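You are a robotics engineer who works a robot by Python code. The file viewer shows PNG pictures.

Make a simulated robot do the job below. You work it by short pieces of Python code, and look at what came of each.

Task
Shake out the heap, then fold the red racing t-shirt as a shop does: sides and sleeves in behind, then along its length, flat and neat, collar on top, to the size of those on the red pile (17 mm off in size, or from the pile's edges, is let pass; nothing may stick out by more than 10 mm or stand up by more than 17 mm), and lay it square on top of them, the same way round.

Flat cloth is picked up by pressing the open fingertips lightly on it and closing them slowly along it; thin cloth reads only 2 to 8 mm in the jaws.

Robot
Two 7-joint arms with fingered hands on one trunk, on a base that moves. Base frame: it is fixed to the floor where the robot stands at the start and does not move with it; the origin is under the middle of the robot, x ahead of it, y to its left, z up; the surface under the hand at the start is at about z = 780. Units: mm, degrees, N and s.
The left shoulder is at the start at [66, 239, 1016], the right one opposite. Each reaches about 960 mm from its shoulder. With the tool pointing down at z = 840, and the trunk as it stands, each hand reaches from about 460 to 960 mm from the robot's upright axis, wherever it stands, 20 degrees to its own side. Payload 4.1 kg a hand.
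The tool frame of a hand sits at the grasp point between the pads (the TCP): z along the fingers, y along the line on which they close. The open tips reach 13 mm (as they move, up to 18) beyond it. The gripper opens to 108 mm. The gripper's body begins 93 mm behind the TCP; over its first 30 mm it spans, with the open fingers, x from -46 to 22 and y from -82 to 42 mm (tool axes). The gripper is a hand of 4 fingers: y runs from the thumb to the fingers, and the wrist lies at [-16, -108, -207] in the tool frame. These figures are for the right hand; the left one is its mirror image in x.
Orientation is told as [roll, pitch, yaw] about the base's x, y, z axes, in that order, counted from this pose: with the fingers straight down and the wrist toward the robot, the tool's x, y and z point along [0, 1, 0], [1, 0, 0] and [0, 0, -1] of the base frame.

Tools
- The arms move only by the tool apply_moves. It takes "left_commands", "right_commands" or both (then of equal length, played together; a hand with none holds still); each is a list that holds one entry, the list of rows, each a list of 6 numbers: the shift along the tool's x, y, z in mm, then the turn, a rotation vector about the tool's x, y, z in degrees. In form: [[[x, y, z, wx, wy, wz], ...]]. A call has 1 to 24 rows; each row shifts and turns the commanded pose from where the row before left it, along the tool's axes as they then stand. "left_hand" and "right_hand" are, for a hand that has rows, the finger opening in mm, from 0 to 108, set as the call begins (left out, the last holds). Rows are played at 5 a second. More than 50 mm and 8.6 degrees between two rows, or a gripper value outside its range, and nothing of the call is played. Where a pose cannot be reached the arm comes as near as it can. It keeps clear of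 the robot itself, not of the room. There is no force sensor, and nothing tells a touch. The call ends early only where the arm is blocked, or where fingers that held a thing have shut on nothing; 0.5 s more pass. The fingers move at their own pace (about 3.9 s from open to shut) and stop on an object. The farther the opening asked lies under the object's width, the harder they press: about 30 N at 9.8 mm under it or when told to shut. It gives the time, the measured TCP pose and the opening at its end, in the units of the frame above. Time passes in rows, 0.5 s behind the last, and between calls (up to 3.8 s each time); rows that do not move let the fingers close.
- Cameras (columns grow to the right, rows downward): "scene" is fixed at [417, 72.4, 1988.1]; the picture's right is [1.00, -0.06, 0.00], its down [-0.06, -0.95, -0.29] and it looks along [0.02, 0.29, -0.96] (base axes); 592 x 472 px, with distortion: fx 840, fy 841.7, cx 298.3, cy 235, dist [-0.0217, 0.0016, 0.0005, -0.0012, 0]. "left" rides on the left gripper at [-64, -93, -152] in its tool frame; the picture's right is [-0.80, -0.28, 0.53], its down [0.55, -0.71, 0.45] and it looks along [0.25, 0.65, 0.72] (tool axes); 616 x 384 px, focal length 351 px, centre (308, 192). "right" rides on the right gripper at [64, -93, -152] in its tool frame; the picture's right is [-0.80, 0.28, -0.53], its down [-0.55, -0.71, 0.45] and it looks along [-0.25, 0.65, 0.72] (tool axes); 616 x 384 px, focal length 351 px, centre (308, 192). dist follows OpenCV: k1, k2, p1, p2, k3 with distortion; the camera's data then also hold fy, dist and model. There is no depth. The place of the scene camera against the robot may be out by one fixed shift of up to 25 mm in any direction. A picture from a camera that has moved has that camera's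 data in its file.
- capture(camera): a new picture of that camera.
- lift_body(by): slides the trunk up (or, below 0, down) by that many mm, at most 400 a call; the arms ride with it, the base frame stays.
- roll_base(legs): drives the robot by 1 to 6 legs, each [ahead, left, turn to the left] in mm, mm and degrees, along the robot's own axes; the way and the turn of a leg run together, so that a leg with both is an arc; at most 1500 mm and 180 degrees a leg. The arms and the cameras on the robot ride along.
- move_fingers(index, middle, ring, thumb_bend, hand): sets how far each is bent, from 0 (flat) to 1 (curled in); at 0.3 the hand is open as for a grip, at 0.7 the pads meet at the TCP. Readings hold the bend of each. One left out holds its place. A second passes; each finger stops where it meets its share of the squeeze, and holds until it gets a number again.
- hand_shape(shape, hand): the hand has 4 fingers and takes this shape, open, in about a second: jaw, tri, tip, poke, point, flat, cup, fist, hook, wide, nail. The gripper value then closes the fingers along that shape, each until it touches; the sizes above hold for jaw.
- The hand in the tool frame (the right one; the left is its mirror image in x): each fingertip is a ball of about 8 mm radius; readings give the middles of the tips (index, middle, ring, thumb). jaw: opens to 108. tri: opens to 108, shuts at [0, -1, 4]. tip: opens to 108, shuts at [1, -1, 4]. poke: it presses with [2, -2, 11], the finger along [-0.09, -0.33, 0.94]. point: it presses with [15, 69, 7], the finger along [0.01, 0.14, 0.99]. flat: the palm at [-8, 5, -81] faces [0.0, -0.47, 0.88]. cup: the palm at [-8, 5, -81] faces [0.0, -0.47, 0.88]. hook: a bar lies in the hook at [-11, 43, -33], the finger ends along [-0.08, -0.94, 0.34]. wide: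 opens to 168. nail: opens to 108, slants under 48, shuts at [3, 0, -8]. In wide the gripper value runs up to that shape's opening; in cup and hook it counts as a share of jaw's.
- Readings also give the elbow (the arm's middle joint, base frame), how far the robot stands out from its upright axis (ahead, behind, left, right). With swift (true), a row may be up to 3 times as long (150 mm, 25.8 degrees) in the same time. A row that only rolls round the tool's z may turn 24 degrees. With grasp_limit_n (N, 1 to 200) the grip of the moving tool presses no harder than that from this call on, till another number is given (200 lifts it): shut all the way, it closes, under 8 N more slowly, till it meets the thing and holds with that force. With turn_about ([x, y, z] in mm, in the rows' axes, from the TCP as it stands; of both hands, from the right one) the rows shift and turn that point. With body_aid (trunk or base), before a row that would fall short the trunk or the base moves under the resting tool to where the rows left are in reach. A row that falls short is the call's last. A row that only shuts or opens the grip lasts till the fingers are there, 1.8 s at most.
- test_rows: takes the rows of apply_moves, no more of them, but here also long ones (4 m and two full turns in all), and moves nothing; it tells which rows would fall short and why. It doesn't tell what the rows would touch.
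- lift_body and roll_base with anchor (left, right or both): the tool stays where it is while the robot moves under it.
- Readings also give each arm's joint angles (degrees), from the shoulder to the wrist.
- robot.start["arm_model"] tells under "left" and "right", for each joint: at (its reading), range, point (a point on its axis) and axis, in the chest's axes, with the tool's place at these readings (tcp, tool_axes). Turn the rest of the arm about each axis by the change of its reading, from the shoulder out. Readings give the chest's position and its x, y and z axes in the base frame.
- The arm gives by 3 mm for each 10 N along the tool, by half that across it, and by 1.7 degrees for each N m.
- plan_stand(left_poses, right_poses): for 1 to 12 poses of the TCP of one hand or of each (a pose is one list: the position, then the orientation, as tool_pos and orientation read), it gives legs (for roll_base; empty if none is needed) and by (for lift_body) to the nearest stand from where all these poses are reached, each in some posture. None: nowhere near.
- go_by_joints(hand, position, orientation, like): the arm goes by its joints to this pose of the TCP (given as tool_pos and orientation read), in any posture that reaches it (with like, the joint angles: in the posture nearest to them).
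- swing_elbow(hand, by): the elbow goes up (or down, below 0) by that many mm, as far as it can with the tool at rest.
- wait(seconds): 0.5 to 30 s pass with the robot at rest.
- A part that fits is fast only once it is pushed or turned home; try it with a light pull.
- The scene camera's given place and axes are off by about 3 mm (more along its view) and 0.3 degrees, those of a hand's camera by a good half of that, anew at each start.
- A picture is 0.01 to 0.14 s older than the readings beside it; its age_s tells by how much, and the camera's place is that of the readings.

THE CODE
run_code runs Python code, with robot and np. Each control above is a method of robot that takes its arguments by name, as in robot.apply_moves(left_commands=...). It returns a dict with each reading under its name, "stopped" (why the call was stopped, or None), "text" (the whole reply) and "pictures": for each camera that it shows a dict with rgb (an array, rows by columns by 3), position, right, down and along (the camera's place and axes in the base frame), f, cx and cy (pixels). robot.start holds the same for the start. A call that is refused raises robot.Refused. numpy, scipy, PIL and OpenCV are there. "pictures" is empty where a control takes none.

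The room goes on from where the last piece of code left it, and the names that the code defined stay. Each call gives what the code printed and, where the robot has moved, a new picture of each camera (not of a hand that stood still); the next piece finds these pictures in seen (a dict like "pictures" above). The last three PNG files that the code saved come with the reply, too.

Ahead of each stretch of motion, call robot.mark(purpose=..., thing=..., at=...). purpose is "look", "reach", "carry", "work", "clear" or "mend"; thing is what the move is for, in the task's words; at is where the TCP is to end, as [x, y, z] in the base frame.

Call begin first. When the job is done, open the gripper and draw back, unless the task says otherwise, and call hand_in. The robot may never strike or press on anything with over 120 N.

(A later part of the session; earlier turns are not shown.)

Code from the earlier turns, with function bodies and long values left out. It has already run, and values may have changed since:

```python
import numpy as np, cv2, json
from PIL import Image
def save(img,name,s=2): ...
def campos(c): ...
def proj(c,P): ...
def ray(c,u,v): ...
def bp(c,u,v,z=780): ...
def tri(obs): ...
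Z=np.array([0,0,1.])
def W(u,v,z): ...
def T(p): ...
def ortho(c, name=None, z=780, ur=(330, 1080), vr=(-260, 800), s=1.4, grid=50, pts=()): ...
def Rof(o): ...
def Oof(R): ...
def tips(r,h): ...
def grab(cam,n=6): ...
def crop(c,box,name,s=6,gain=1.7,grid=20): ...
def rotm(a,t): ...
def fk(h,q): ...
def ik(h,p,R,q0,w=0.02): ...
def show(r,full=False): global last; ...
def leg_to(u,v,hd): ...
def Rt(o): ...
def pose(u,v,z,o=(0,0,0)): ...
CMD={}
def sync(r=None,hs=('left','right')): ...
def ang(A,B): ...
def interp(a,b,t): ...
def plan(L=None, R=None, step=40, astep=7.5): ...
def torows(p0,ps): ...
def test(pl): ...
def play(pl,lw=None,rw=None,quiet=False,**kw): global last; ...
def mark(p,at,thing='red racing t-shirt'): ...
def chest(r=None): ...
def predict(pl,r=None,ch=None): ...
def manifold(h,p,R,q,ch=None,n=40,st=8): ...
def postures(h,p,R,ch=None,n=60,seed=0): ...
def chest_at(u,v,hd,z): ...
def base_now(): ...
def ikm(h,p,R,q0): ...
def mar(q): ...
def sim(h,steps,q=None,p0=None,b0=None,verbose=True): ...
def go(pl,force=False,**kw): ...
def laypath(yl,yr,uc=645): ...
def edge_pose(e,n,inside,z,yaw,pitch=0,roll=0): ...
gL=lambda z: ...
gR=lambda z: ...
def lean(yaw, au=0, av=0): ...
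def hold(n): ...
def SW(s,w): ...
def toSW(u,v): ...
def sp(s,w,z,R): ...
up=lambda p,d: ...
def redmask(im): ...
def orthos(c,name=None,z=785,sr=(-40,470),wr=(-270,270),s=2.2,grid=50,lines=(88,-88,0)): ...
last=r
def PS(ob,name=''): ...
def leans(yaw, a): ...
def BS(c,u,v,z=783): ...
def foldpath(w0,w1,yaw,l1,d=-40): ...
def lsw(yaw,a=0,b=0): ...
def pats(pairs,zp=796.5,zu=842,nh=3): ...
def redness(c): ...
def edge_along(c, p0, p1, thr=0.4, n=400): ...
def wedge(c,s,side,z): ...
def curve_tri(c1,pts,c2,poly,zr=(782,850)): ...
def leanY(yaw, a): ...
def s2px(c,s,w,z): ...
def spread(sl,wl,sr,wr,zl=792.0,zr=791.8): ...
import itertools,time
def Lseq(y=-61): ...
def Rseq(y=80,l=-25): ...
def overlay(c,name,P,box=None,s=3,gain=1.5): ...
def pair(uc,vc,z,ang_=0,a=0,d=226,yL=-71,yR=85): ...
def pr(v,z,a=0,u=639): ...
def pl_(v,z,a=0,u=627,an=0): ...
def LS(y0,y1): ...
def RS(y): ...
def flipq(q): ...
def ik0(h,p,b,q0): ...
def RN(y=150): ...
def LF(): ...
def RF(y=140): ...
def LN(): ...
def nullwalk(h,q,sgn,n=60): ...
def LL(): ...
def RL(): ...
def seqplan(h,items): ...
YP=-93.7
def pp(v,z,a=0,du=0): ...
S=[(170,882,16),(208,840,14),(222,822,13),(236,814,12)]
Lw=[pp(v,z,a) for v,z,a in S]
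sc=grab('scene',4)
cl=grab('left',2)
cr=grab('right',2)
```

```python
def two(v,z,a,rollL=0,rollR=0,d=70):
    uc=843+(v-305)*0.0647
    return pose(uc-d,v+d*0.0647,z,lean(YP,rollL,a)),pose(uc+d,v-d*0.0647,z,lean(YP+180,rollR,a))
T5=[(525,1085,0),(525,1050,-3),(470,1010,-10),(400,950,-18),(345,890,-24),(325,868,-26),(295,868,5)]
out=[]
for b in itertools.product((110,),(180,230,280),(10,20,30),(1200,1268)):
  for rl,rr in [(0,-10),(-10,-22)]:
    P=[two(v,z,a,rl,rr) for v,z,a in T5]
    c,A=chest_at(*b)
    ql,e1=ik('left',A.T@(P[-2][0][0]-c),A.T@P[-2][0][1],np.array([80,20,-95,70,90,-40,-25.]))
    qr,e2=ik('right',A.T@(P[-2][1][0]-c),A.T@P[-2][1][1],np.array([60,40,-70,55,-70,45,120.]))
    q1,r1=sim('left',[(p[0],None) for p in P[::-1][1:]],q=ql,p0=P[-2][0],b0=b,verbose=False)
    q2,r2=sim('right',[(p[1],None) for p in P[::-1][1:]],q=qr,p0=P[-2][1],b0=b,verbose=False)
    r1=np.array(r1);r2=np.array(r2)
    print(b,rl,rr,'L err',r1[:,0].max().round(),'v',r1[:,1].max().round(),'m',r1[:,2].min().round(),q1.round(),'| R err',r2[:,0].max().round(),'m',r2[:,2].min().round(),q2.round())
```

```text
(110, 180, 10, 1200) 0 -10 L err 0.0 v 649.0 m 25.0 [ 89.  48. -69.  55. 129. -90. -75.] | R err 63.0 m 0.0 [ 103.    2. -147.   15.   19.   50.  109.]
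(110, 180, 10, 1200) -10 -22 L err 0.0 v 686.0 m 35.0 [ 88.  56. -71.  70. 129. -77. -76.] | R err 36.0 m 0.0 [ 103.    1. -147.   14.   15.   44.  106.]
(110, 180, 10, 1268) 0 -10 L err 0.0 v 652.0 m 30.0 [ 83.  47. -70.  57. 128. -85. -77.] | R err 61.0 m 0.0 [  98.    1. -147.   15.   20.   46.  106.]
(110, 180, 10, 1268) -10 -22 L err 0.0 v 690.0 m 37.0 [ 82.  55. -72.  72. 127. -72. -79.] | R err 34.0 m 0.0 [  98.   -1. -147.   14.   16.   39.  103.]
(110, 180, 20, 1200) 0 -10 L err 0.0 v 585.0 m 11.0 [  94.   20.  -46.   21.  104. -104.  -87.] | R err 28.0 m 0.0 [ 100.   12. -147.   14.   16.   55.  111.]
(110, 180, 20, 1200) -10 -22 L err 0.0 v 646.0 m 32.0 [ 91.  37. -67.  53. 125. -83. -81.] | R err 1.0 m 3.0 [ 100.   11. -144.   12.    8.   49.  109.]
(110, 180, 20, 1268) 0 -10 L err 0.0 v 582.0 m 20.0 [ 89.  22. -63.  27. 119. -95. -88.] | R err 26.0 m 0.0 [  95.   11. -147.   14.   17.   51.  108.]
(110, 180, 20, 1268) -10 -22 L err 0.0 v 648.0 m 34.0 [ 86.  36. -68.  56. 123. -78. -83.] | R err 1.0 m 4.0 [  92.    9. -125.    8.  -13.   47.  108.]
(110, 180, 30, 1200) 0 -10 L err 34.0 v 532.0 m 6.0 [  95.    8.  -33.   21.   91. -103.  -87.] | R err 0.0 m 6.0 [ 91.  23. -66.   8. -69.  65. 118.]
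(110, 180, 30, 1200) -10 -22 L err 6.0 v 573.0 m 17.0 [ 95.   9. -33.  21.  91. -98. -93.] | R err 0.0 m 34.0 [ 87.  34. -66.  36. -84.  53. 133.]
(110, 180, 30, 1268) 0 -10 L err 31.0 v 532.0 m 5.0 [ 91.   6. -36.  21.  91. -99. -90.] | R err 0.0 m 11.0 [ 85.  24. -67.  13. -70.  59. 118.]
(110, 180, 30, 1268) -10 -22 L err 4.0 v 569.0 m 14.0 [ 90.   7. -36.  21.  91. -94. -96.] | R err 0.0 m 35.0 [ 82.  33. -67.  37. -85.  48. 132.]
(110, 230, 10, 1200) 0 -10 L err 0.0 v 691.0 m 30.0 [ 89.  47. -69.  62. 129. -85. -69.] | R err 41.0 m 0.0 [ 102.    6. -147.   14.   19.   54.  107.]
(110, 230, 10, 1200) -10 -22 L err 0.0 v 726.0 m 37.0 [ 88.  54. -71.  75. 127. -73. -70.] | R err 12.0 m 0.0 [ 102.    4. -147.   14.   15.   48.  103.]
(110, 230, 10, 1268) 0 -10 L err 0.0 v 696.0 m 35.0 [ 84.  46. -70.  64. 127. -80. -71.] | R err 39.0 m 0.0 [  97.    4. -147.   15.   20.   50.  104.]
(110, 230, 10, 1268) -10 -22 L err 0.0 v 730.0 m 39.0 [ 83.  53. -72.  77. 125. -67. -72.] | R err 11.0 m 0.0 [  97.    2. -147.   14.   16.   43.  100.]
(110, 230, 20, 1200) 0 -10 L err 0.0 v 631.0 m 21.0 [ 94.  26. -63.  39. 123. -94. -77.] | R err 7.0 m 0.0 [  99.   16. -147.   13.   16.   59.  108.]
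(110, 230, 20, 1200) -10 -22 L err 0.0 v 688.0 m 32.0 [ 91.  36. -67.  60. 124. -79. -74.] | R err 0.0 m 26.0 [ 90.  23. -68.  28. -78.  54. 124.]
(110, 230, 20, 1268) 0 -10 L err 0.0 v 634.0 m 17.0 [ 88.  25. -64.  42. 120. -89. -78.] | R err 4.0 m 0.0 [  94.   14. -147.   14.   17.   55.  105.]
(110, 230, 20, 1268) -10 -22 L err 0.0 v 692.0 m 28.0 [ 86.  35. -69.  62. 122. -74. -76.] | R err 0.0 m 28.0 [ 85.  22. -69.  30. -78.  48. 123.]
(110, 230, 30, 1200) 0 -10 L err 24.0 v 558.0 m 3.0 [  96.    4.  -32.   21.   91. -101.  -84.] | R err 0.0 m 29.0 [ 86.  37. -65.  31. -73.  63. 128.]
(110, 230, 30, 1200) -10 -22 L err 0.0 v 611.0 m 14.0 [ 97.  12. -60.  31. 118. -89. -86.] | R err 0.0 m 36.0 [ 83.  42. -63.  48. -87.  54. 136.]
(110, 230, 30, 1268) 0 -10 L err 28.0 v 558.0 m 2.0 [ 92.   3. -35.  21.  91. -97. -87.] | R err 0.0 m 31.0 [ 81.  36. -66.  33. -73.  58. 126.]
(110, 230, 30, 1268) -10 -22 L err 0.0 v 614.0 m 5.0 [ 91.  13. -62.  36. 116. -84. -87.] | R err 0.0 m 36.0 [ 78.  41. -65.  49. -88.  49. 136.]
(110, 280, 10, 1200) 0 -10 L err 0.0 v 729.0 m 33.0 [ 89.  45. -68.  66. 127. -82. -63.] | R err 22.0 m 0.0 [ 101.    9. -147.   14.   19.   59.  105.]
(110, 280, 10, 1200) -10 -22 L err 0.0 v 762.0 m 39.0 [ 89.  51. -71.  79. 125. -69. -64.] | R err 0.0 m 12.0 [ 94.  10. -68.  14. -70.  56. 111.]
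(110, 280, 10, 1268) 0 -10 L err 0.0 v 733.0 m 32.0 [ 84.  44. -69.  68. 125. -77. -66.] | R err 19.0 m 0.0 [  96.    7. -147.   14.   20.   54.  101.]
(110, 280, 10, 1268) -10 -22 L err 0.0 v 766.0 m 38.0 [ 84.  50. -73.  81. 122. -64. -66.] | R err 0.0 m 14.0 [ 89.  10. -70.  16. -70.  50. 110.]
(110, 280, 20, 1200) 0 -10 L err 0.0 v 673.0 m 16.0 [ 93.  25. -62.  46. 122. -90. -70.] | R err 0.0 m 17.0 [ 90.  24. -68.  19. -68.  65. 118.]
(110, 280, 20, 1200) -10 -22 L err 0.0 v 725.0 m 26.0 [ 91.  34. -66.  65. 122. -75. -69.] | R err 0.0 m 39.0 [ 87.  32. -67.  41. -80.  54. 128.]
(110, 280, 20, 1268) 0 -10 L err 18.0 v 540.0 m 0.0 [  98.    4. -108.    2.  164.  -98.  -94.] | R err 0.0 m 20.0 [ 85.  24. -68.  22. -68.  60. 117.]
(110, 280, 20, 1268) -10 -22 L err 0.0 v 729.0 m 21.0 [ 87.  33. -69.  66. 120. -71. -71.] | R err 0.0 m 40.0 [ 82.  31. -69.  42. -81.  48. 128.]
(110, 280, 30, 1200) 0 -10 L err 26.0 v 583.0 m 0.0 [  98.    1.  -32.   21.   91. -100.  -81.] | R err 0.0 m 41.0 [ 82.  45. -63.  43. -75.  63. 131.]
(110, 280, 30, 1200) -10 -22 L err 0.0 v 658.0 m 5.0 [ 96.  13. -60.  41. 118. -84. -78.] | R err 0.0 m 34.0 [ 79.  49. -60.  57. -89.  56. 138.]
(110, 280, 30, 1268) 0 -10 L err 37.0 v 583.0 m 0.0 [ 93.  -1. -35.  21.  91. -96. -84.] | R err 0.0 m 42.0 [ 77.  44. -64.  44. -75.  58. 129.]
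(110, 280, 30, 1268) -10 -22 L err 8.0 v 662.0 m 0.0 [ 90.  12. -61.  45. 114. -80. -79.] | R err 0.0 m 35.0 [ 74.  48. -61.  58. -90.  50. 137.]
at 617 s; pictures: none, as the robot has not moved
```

```python
mark('mend',pose(760,60,880))
P=CMD['left']
go(plan(L=[pp(234,810,6)],step=2),lw=26,quiet=True)
r=go(plan(L=[pp(236,835,4),pp(225,885,0)],R=[up(CMD['right'],10),up(CMD['right'],45)],step=[10,20]),quiet=True)
r=robot.roll_base(legs=[leg_to(100,15,6)]);show(r);sync()
sc=grab('scene',4);cl=grab('left',2);cr=grab('right',2)
ortho(sc,'a.png',z=795,ur=(660,1000),vr=(-40,340),s=3,grid=25)
```

```text
t=623.0 stopped=None
 left: uvz=[808.2 248.7 885.7] rpy_t=[  0.    0.  -77.7] w=27.4 q=[69.1, 42.8, -74.4, 69.2, 114.5, -53.5, -57.3] el=[ 486.  458. 1203.]
 right: uvz=[689.5 -94.2 878. ] rpy_t=[ 3.9 -1.6 75.7] w=19.1 q=[52.7, 59.6, -72.2, 88.9, -71.1, 40.2, 132.4] el=[ 485. -463. 1173.]
 base uv=[101.  14.] hd=5.7 chest z=1263.1
at 623 s; pictures: scene, right, left, a.png
```

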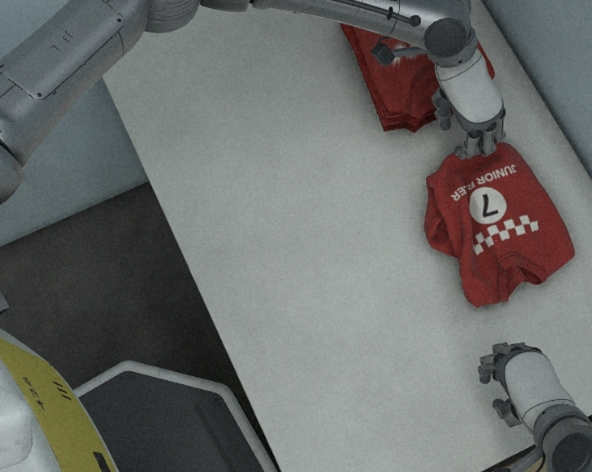

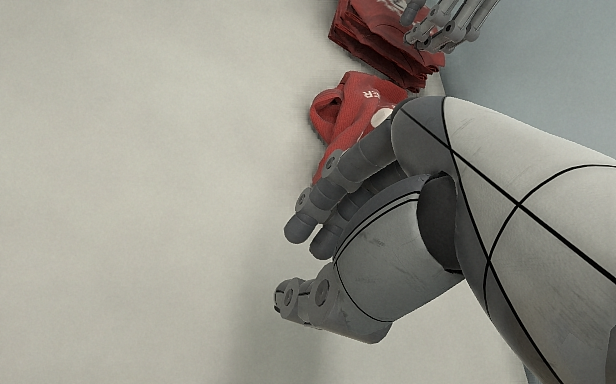

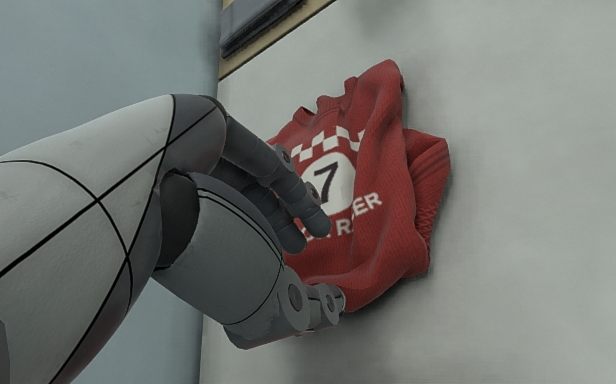

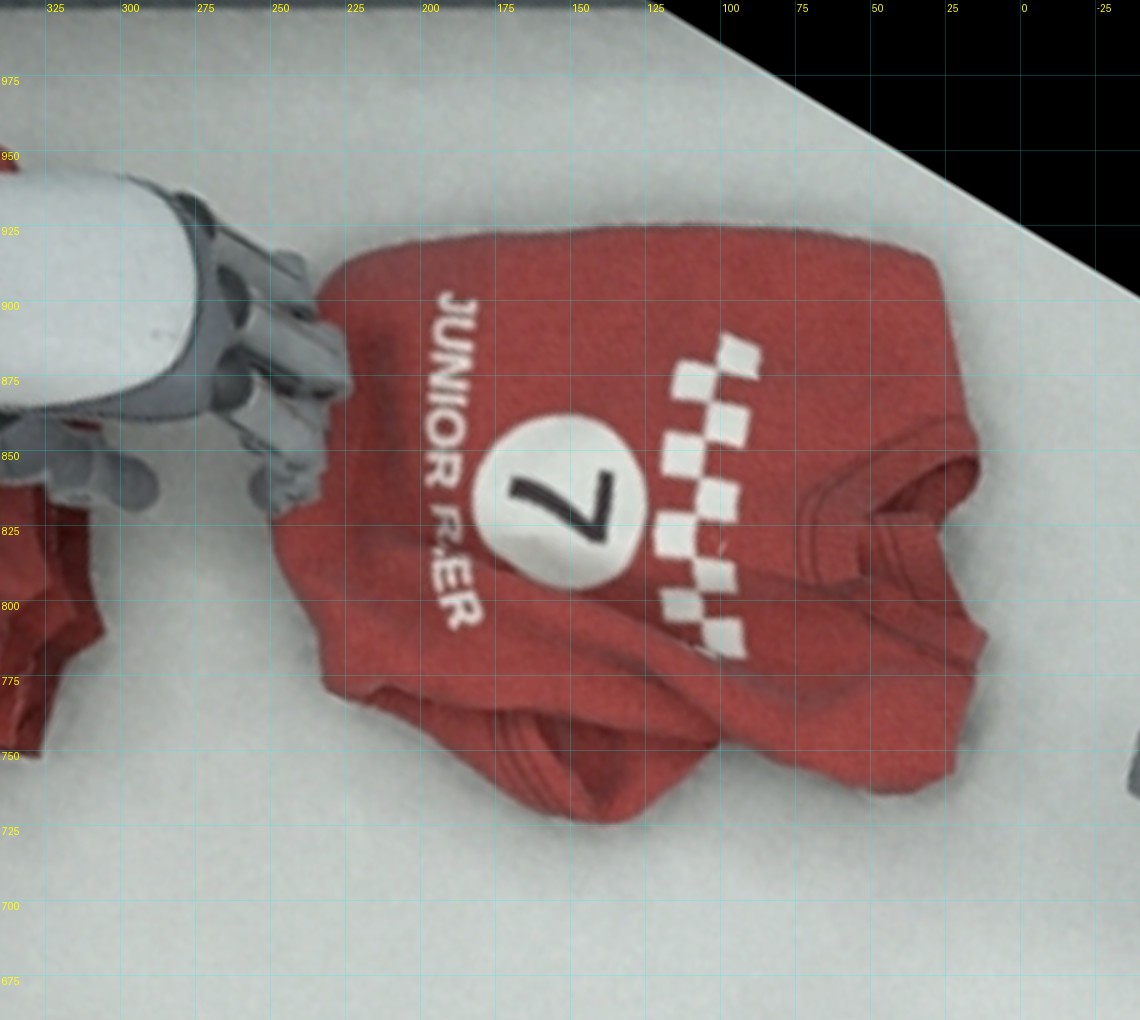

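```python
PS([(sc,474,307),(cl,390,59)],'near corner')
GL=pose(754,33,792.5,lean(-95));GR=pose(895,38,794,lean(95,-14))
HL=up(GL,52);HR=up(GR,52)
_=sim('left',[(HL,None),(GL,None)]);_=sim('right',[(HR,None),(GR,None)])
mark('mend',HL)
r=go(plan(L=[pose(775,120,885,lean(-88)),pose(756,45,870,lean(-94)),HL],R=[pose(800,-35,882,lean(86,-6)),pose(885,28,870,lean(94,-13)),HR],step=[35,30,14]),lw=36,rw=36)
sc=grab('scene',3);cl=grab('left',2);cr=grab('right',2)
overlay(cl,'a.png',tips(last,'left')-Z*56,box=(150,130,500,384),s=3.3,gain=2.0)
overlay(cr,'b.png',tips(last,'right')-Z*56,box=(0,60,420,384),s=3,gain=1.8)
```

```text
near corner [144.2 107.6] [738.7  23.3 801.9] [[0.5, -0.2], [0.8, -0.2]]
  l [754.  33. 844.] q [ 71.  23. -79.  69. 109. -51. -56.] el [ 526.  338. 1170.] vmax 440 marg 46 err 0.0
  l [754.  33. 792.] q [ 67.  19. -79.  60. 109. -51. -62.] el [ 519.  316. 1137.] vmax 316 marg 42 err 0.0
  r [895.  38. 846.] q [ 67.  16. -68.  17. -61.  56.  79.] el [ 568. -183. 1133.] vmax -183 marg 15 err 0.0
  r [895.  38. 794.] q [  72.   11. -147.   16.   29.   48.   61.] el [ 562. -165. 1124.] vmax -165 marg 0 err 3.5
t=626.4 stopped=None
 left: uvz=[754.4  30.5 844.5] rpy_t=[ -0.3   0.1 -95.1] w=36.7 q=[71.7, 24.2, -79.6, 71.1, 108.2, -50.3, -53.7] el=[ 527.  343. 1172.]
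 right: uvz=[895.   35.7 846.4] rpy_t=[-13.9   1.1  94.9] w=32.8 q=[65.9, 20.0, -67.9, 24.6, -62.7, 53.7, 82.9] el=[ 571. -208. 1132.]
 base uv=[101.  13.] hd=5.7 chest z=1262.3
 err {'left': [0.4, -2.5, 0.0], 'right': [-0.0, -2.3, 0.4]}
at 626 s; pictures: scene, right, left, a.png, b.png
```

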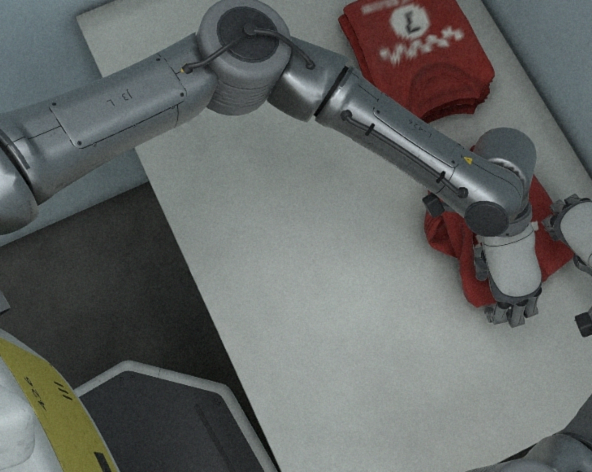

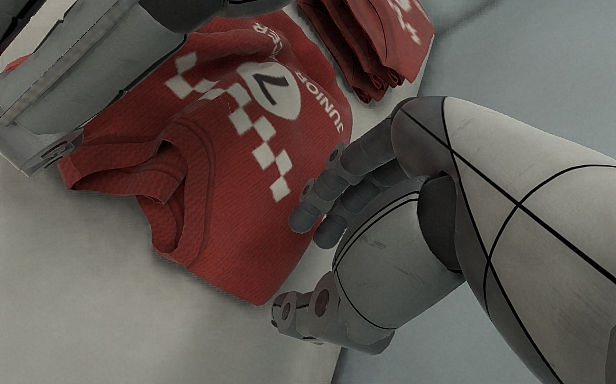

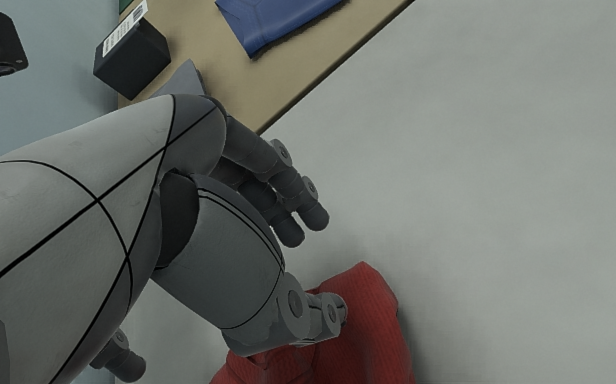

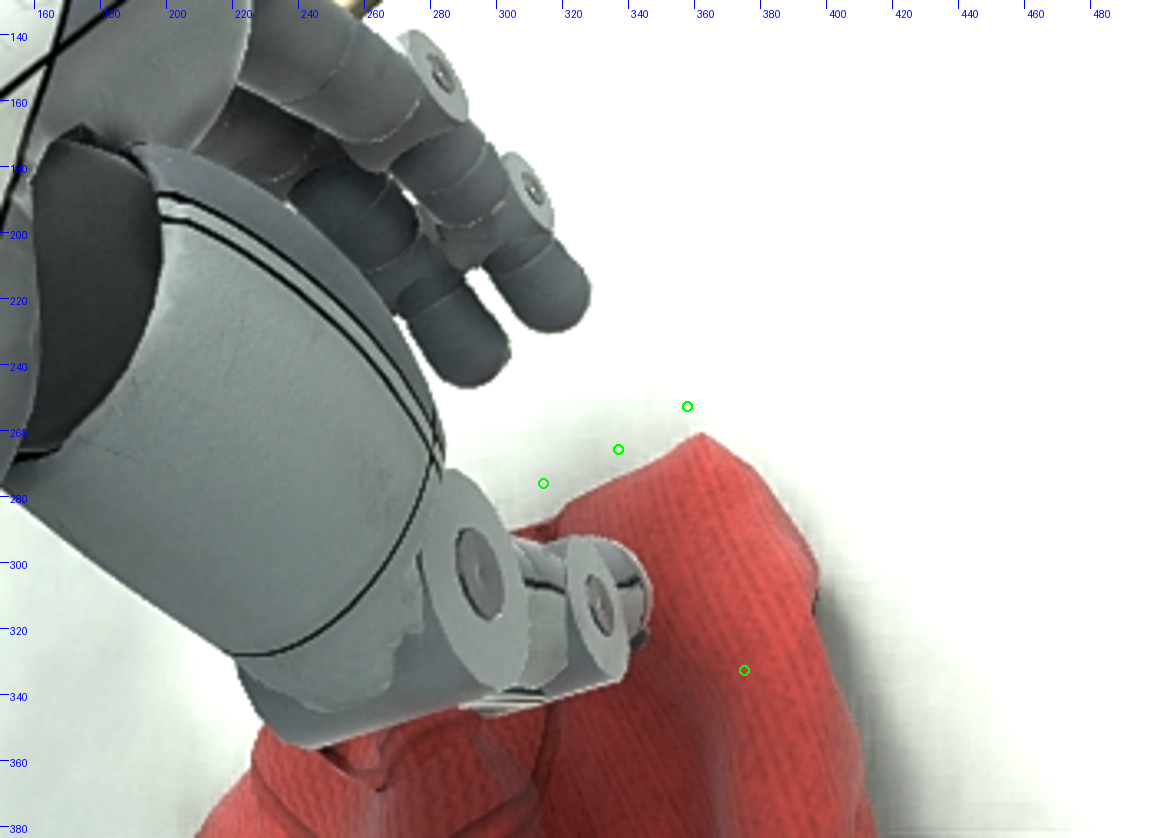

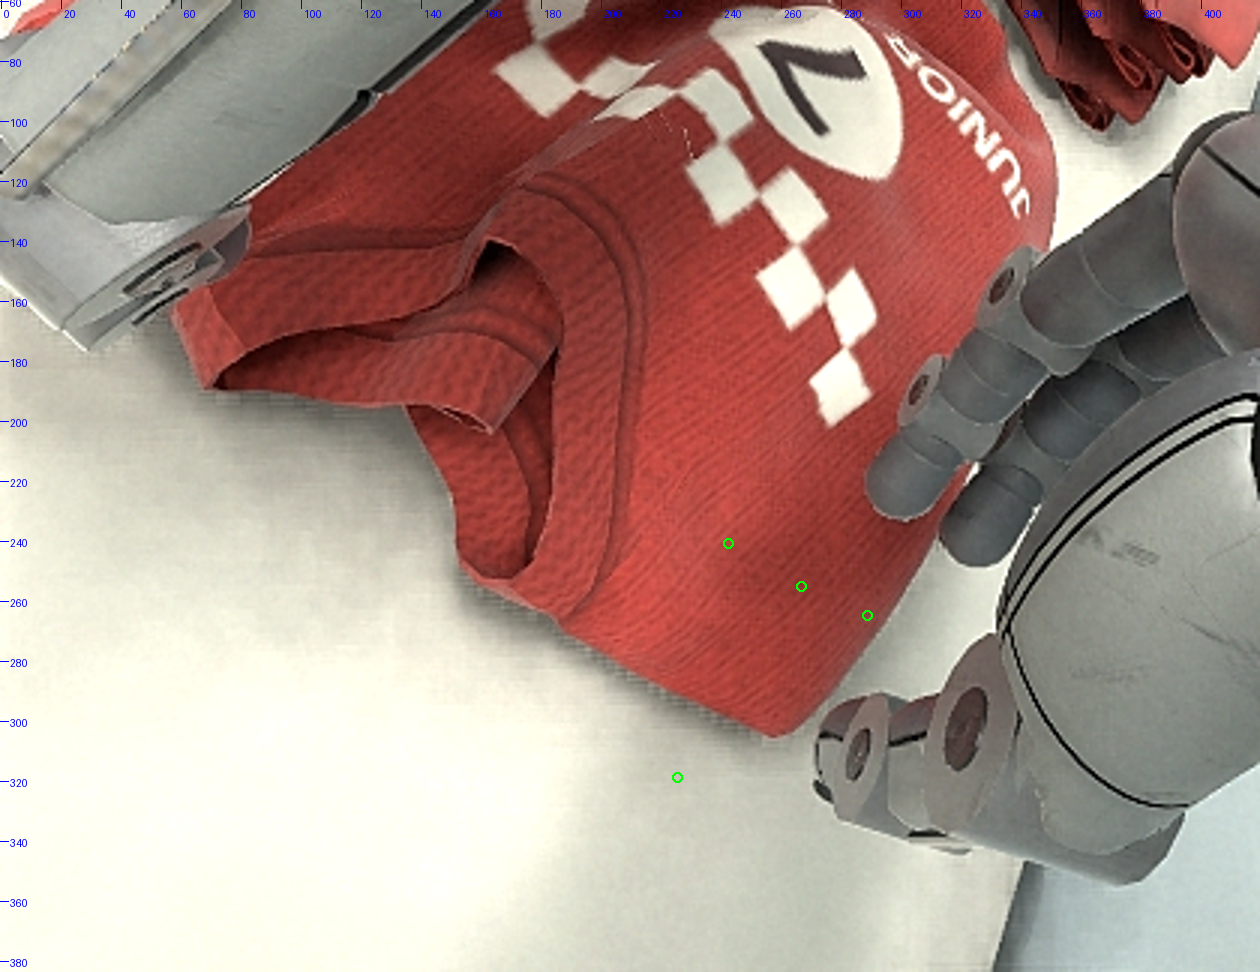

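```python
GL=pose(752,32,792.5,lean(-95));GR=pose(897,37,792.8,lean(95,-13,-7))
mark('mend',GL)
r=robot.lift_body(by=-30);show(r);sync()
go(plan(L=[up(GL,10),GL],R=[up(GR,10),GR],step=[7,4]),quiet=True)
play(hold(8),lw=0,rw=0,quiet=True)
r=go(plan(L=[up(GL,15),pose(738,36,850,lean(-93))],R=[pose(896,37,808,lean(95,-13,-7)),pose(892,40,850,lean(93,-13,-4))],step=[7,12]))
sc=grab('scene',3);cl=grab('left',2);cr=grab('right',2)
```

```text
t=627.4 stopped=None
 left: uvz=[754.4  30.5 815.4] rpy_t=[ -0.2   0.1 -95.1] w=36.7 q=[71.8, 24.2, -79.8, 70.9, 108.5, -50.2, -53.9] el=[ 527.  343. 1143.]
 right: uvz=[894.8  36.7 816.9] rpy_t=[-13.9   1.   94.9] w=32.8 q=[65.8, 19.6, -66.8, 24.0, -63.6, 54.0, 82.6] el=[ 570. -206. 1102.]
 base uv=[101.  13.] hd=5.7 chest z=1233.1
t=637.5 stopped=None
 left: uvz=[737.2  36.5 848.8] rpy_t=[  0.1   0.  -92.8] w=0.0 q=[74.0, 30.1, -81.7, 82.4, 105.5, -46.3, -43.9] el=[ 524.  376. 1169.]
 right: uvz=[892.   40.3 848.8] rpy_t=[-13.   -3.5  93.2] w=0.0 q=[75.6, 27.8, -105.4, 39.5, -17.4, 41.5, 76.9] el=[ 587. -242. 1163.]
 base uv=[101.  13.] hd=5.7 chest z=1233.6
 err {'left': [-0.8, 0.5, -1.2], 'right': [0.0, 0.3, -1.2]}
at 638 s; pictures: scene, right, left
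```

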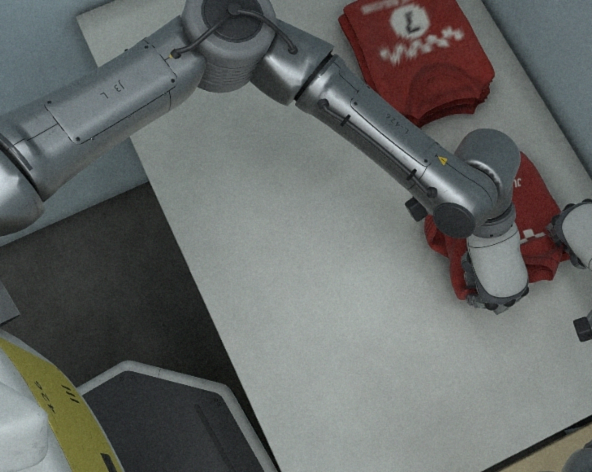

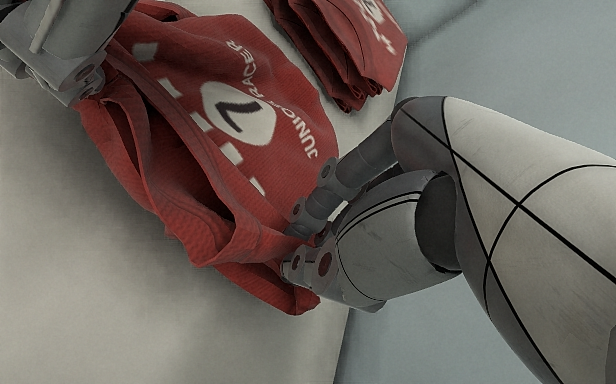

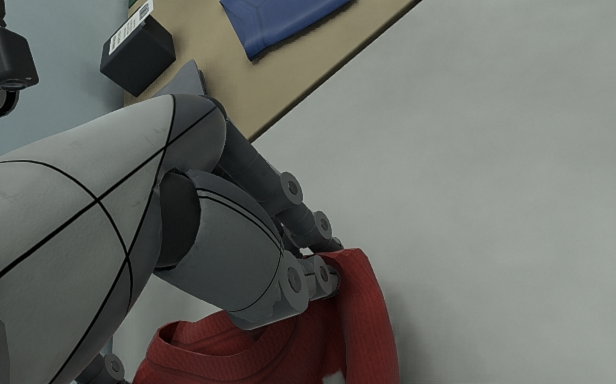

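```python
def pr(v,z,u=640,d=176,a=0,rr=0,an=0): 
    t=np.radians(an);e=np.array([np.cos(t),np.sin(t)])*d/2
    return pose(u-e[0],v-e[1],z,lean(-88+an,0,a)),pose(u+e[0],v+e[1],z,lean(90+an,rr,a))
seq=[pr(60,940,785,168,rr=-12),pr(65,1070,715,174,rr=-8),pr(55,1180,655,176,rr=-4),pr(50,1235,640,176,rr=-4)]
pl=plan(L=[p[0] for p in seq],R=[p[1] for p in seq],step=[22,30,30,25]);predict(pl)
mark('mend',up(seq[-1][0],35))
r=go(pl,quiet=True)
r=robot.lift_body(by=35);show(r);sync()
```

```text
left q [105.  59. -66. 125. 122. -56.  -4.] elbow [ 442.  478. 1414.] vmax 482.0 zmin 1181.0 err 0.0
right q [ 121.   52. -115.   83.  -22.   50.  120.] elbow [ 520. -319. 1471.] vmax -246.0 zmin 1179.0 err 0.0
t=643.7 stopped=None
 left: uvz=[ 550.5   50.2 1268.1] rpy_t=[ -0.2  -0.1 -87.8] w=0.0 q=[105.4, 59.3, -67.0, 125.5, 121.7, -54.8, -3.2] el=[ 436.  479. 1453.]
 right: uvz=[ 727.    50.4 1268.6] rpy_t=[-4.   0.1 89.9] w=0.0 q=[120.8, 52.8, -114.8, 83.8, -22.5, 49.3, 120.6] el=[ 514. -320. 1509.]
 base uv=[101.  13.] hd=5.7 chest z=1268.8
at 644 s; pictures: scene, right, left
```

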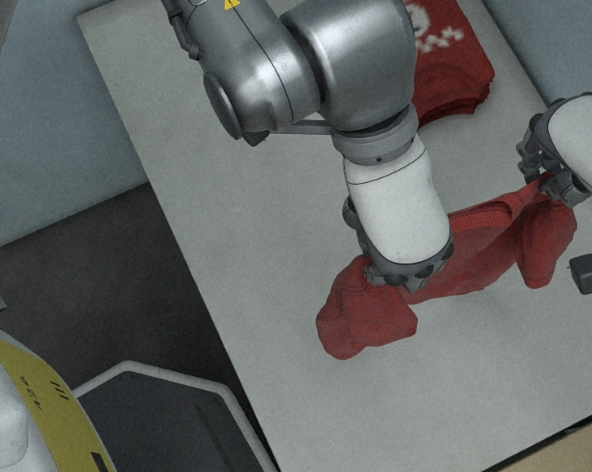

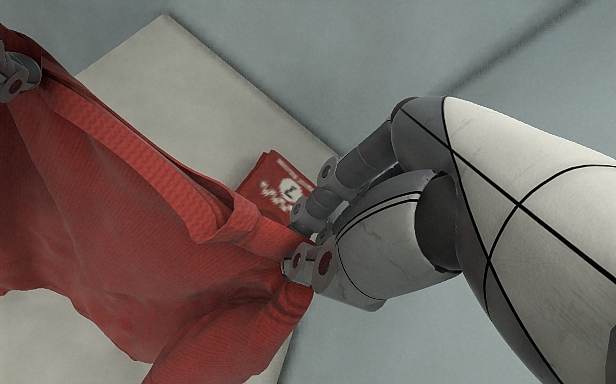

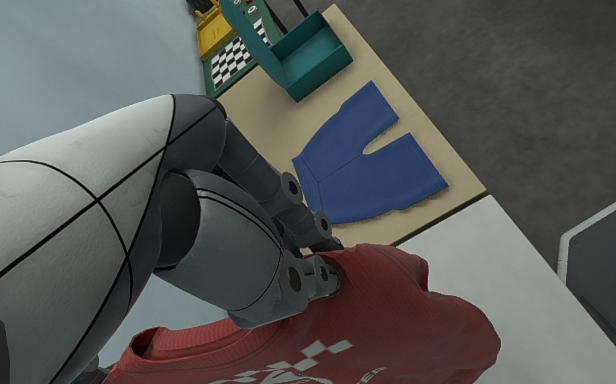

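```python
def p2(v,z,a=0,u=632): return pr(v,z,u,179,a,rr=-3)
seq=[p2(80,1315),p2(80,1315),p2(15,1230),p2(85,1325),p2(15,1230),p2(85,1325),p2(85,1325),p2(15,1230),p2(15,1230),p2(70,1310),p2(20,1275),p2(20,1275)]
pl={'left':[p[0] for p in seq],'right':[p[1] for p in seq]}
mark('work',seq[-1][0])
r=go(pl,swift=True)
seq=[p2(-125,1262,0,628),p2(-162,1240,0,626),p2(-164,1205,2,626),p2(-72,1126,5,624),p2(80,968,10,622),p2(150,896,14,622)]
pl=plan(L=[p[0] for p in seq],R=[p[1] for p in seq],step=[24,14,12,24,28,26]);predict(pl)
r=go(pl)
```

```text
t=649.0 stopped=None
 left: uvz=[ 544.7   13.7 1273.3] rpy_t=[  0.1   0.2 -88. ] w=0.0 q=[108.6, 54.7, -68.4, 124.3, 119.8, -53.2, 0.9] el=[ 450.  449. 1466.]
 right: uvz=[ 721.2   19.7 1275.4] rpy_t=[-3.1 -0.  89.9] w=0.0 q=[121.2, 56.7, -115.2, 85.5, -22.4, 51.6, 119.4] el=[ 503. -343. 1509.]
 base uv=[101.  13.] hd=5.7 chest z=1267.8
 err {'left': [2.2, -6.3, -1.7], 'right': [-0.3, -0.3, 0.4]}
left q [  89.   57. -129.  127.   70.    9.   -8.] elbow [ 455.  509. 1333.] vmax 531.0 zmin 1296.0 err 0.0
right q [  99.   19. -128.   69.  -30.   27.  126.] elbow [ 595. -146. 1322.] vmax -146.0 zmin 1322.0 err 0.0
t=660.0 stopped=None
 left: uvz=[535.4 150.3 896. ] rpy_t=[ -0.1 -14.  -88.2] w=0.0 q=[89.2, 57.4, -128.1, 127.8, 75.9, 7.3, -13.2] el=[ 452.  511. 1334.]
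 right: uvz=[713.1 149.5 896. ] rpy_t=[-3.2 13.8 89.7] w=0.0 q=[98.3, 19.7, -126.7, 70.0, -31.5, 26.4, 126.4] el=[ 594. -150. 1325.]
 base uv=[101.  13.] hd=5.7 chest z=1268.0
 err {'left': [2.9, 0.3, 0.0], 'right': [1.6, -0.5, 0.0]}
at 660 s; pictures: scene, right, left
```

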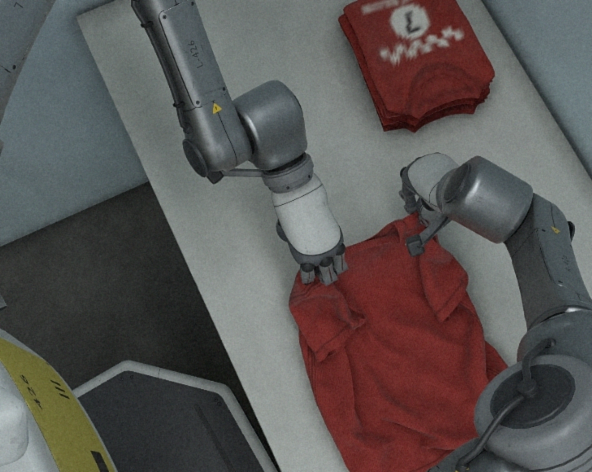

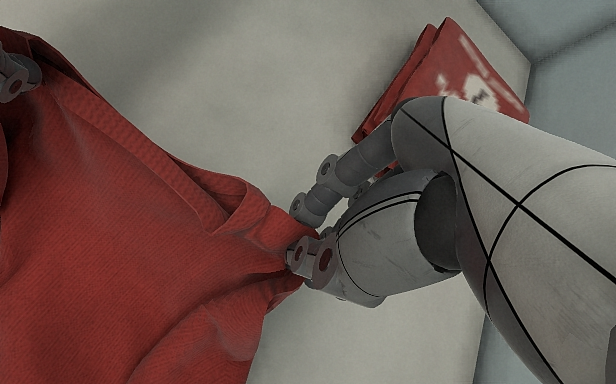

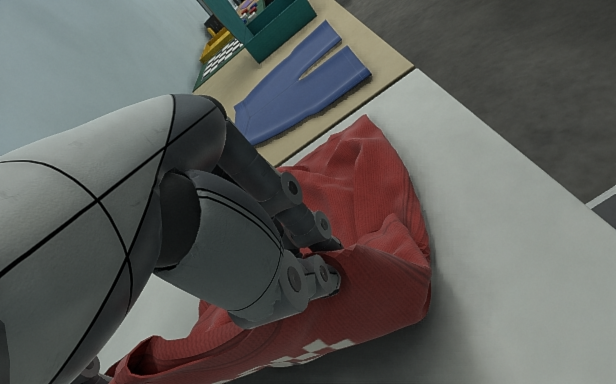

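```python
import linecache
ks=sorted((int(k[4:]) for k in linecache.cache if k.startswith('code') and k[4:].isdigit()))
cs=grab('scene',4);cl=grab('left',2);cr=grab('right',2)
ortho(cs,'o.png',783,(380,1000),(-250,600),1.3,50)
Image.fromarray(cl['rgb']).resize((1232,768)).save('l.png');Image.fromarray(cr['rgb']).resize((1232,768)).save('r.png')
show(last)
```

```text
t=660.0 stopped=None
 left: uvz=[535.4 150.3 896. ] rpy_t=[ -0.1 -14.  -88.2] w=0.0 q=[89.2, 57.4, -128.1, 127.8, 75.9, 7.3, -13.2] el=[ 452.  511. 1334.]
 right: uvz=[713.1 149.5 896. ] rpy_t=[-3.2 13.8 89.7] w=0.0 q=[98.3, 19.7, -126.7, 70.0, -31.5, 26.4, 126.4] el=[ 594. -150. 1325.]
 base uv=[101.  13.] hd=5.7 chest z=1268.0
at 660 s; pictures: o.png, l.png, r.png
```

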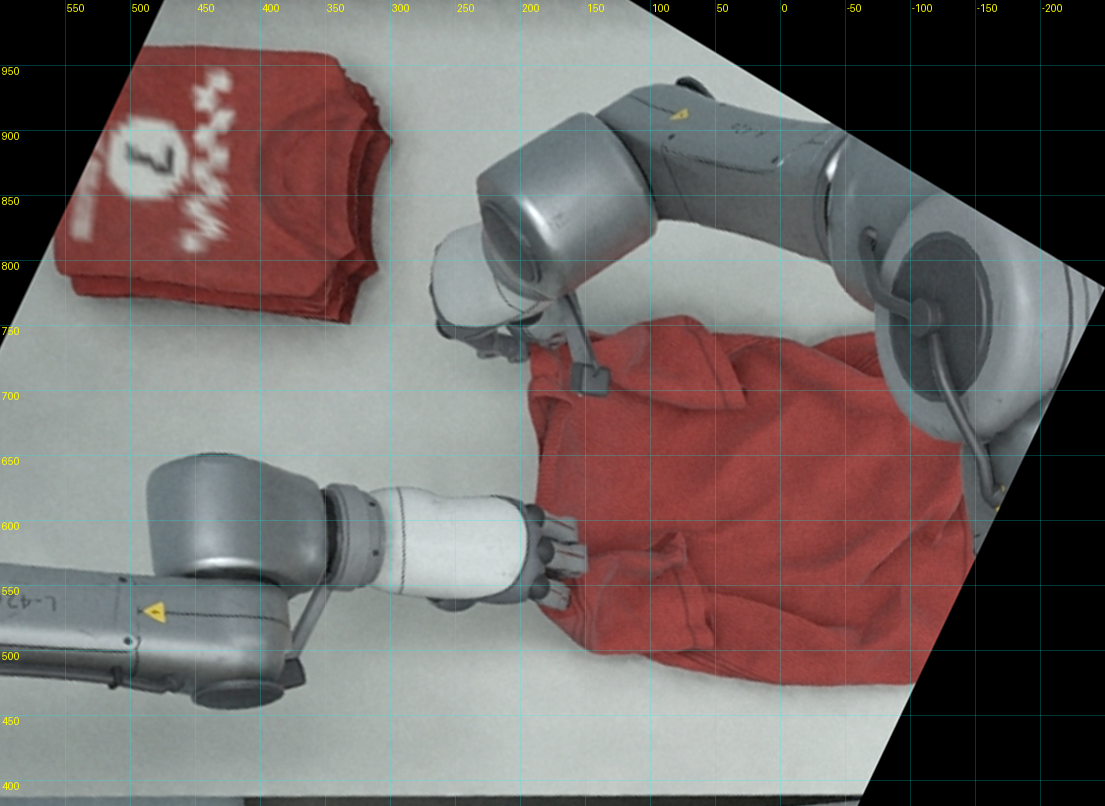

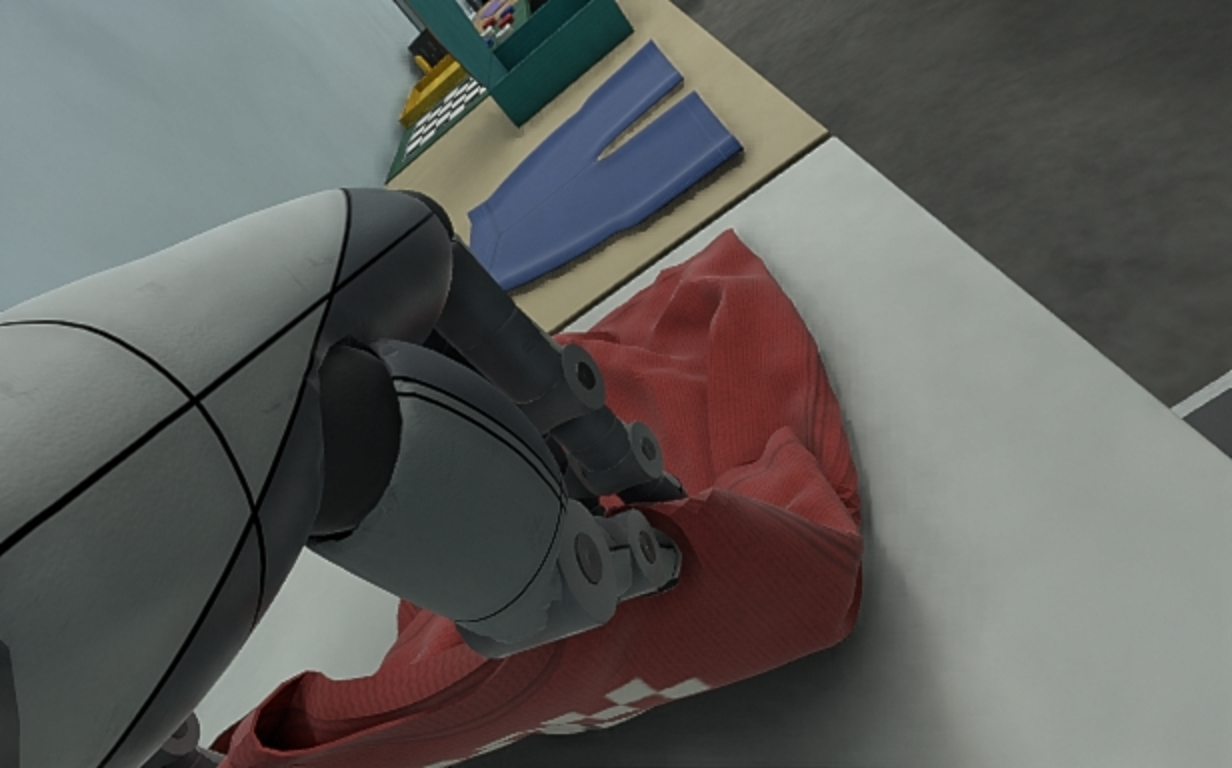

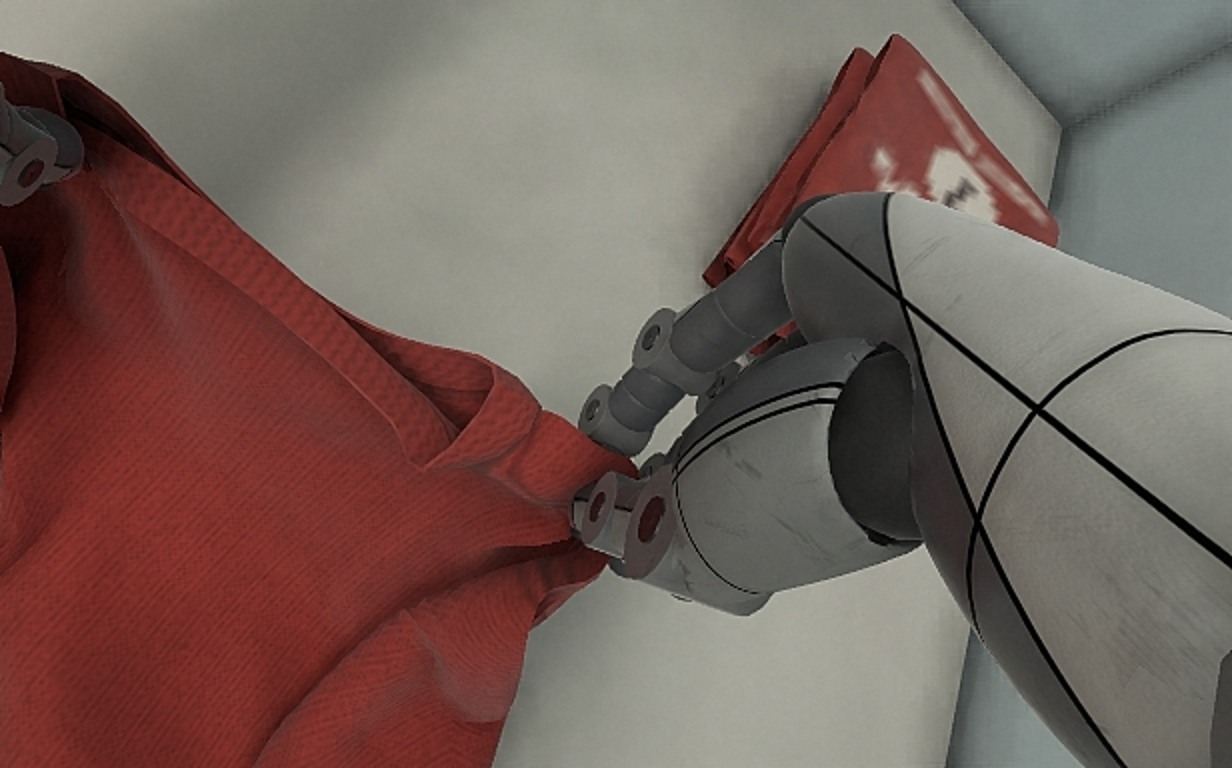

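```python
seq=[p2(195,848,18,622),p2(236,815,21,622),p2(258,803,22,622)]
pl=plan(L=[p[0] for p in seq],R=[p[1] for p in seq],step=[22,18,12]);predict(pl)
mark('mend',seq[-1][0])
r=go(pl)
cs=grab('scene',4);cl=grab('left',2);cr=grab('right',2)
ortho(cs,'o.png',783,(380,1000),(-250,600),1.3,50)
Image.fromarray(cl['rgb']).resize((1232,768)).save('l.png');Image.fromarray(cr['rgb']).resize((1232,768)).save('r.png')
```

```text
left q [  80.   54. -147.  105.   50.   41.    1.] elbow [ 454.  516. 1275.] vmax 516.0 zmin 1275.0 err 0.0
right q [  83.  -11. -137.   18.  -22.   49.  124.] elbow [ 519.   -4. 1164.] vmax -4.0 zmin 1164.0 err 0.0
t=662.3 stopped=None
 left: uvz=[534.4 257.8 802.4] rpy_t=[ -0.2 -21.9 -88.5] w=0.0 q=[73.7, 59.7, -135.9, 103.6, 36.0, 35.5, 10.4] el=[ 418.  546. 1255.]
 right: uvz=[714.6 259.5 801.8] rpy_t=[-3.3 22.1 89.3] w=0.0 q=[80.5, -10.8, -124.7, 15.6, -37.1, 51.1, 125.6] el=[ 515.   -6. 1158.]
 base uv=[101.  13.] hd=5.7 chest z=1268.1
 err {'left': [1.9, -0.2, -0.6], 'right': [3.1, 1.5, -1.2]}
at 663 s; pictures: scene, right, left, o.png, l.png, r.png
```

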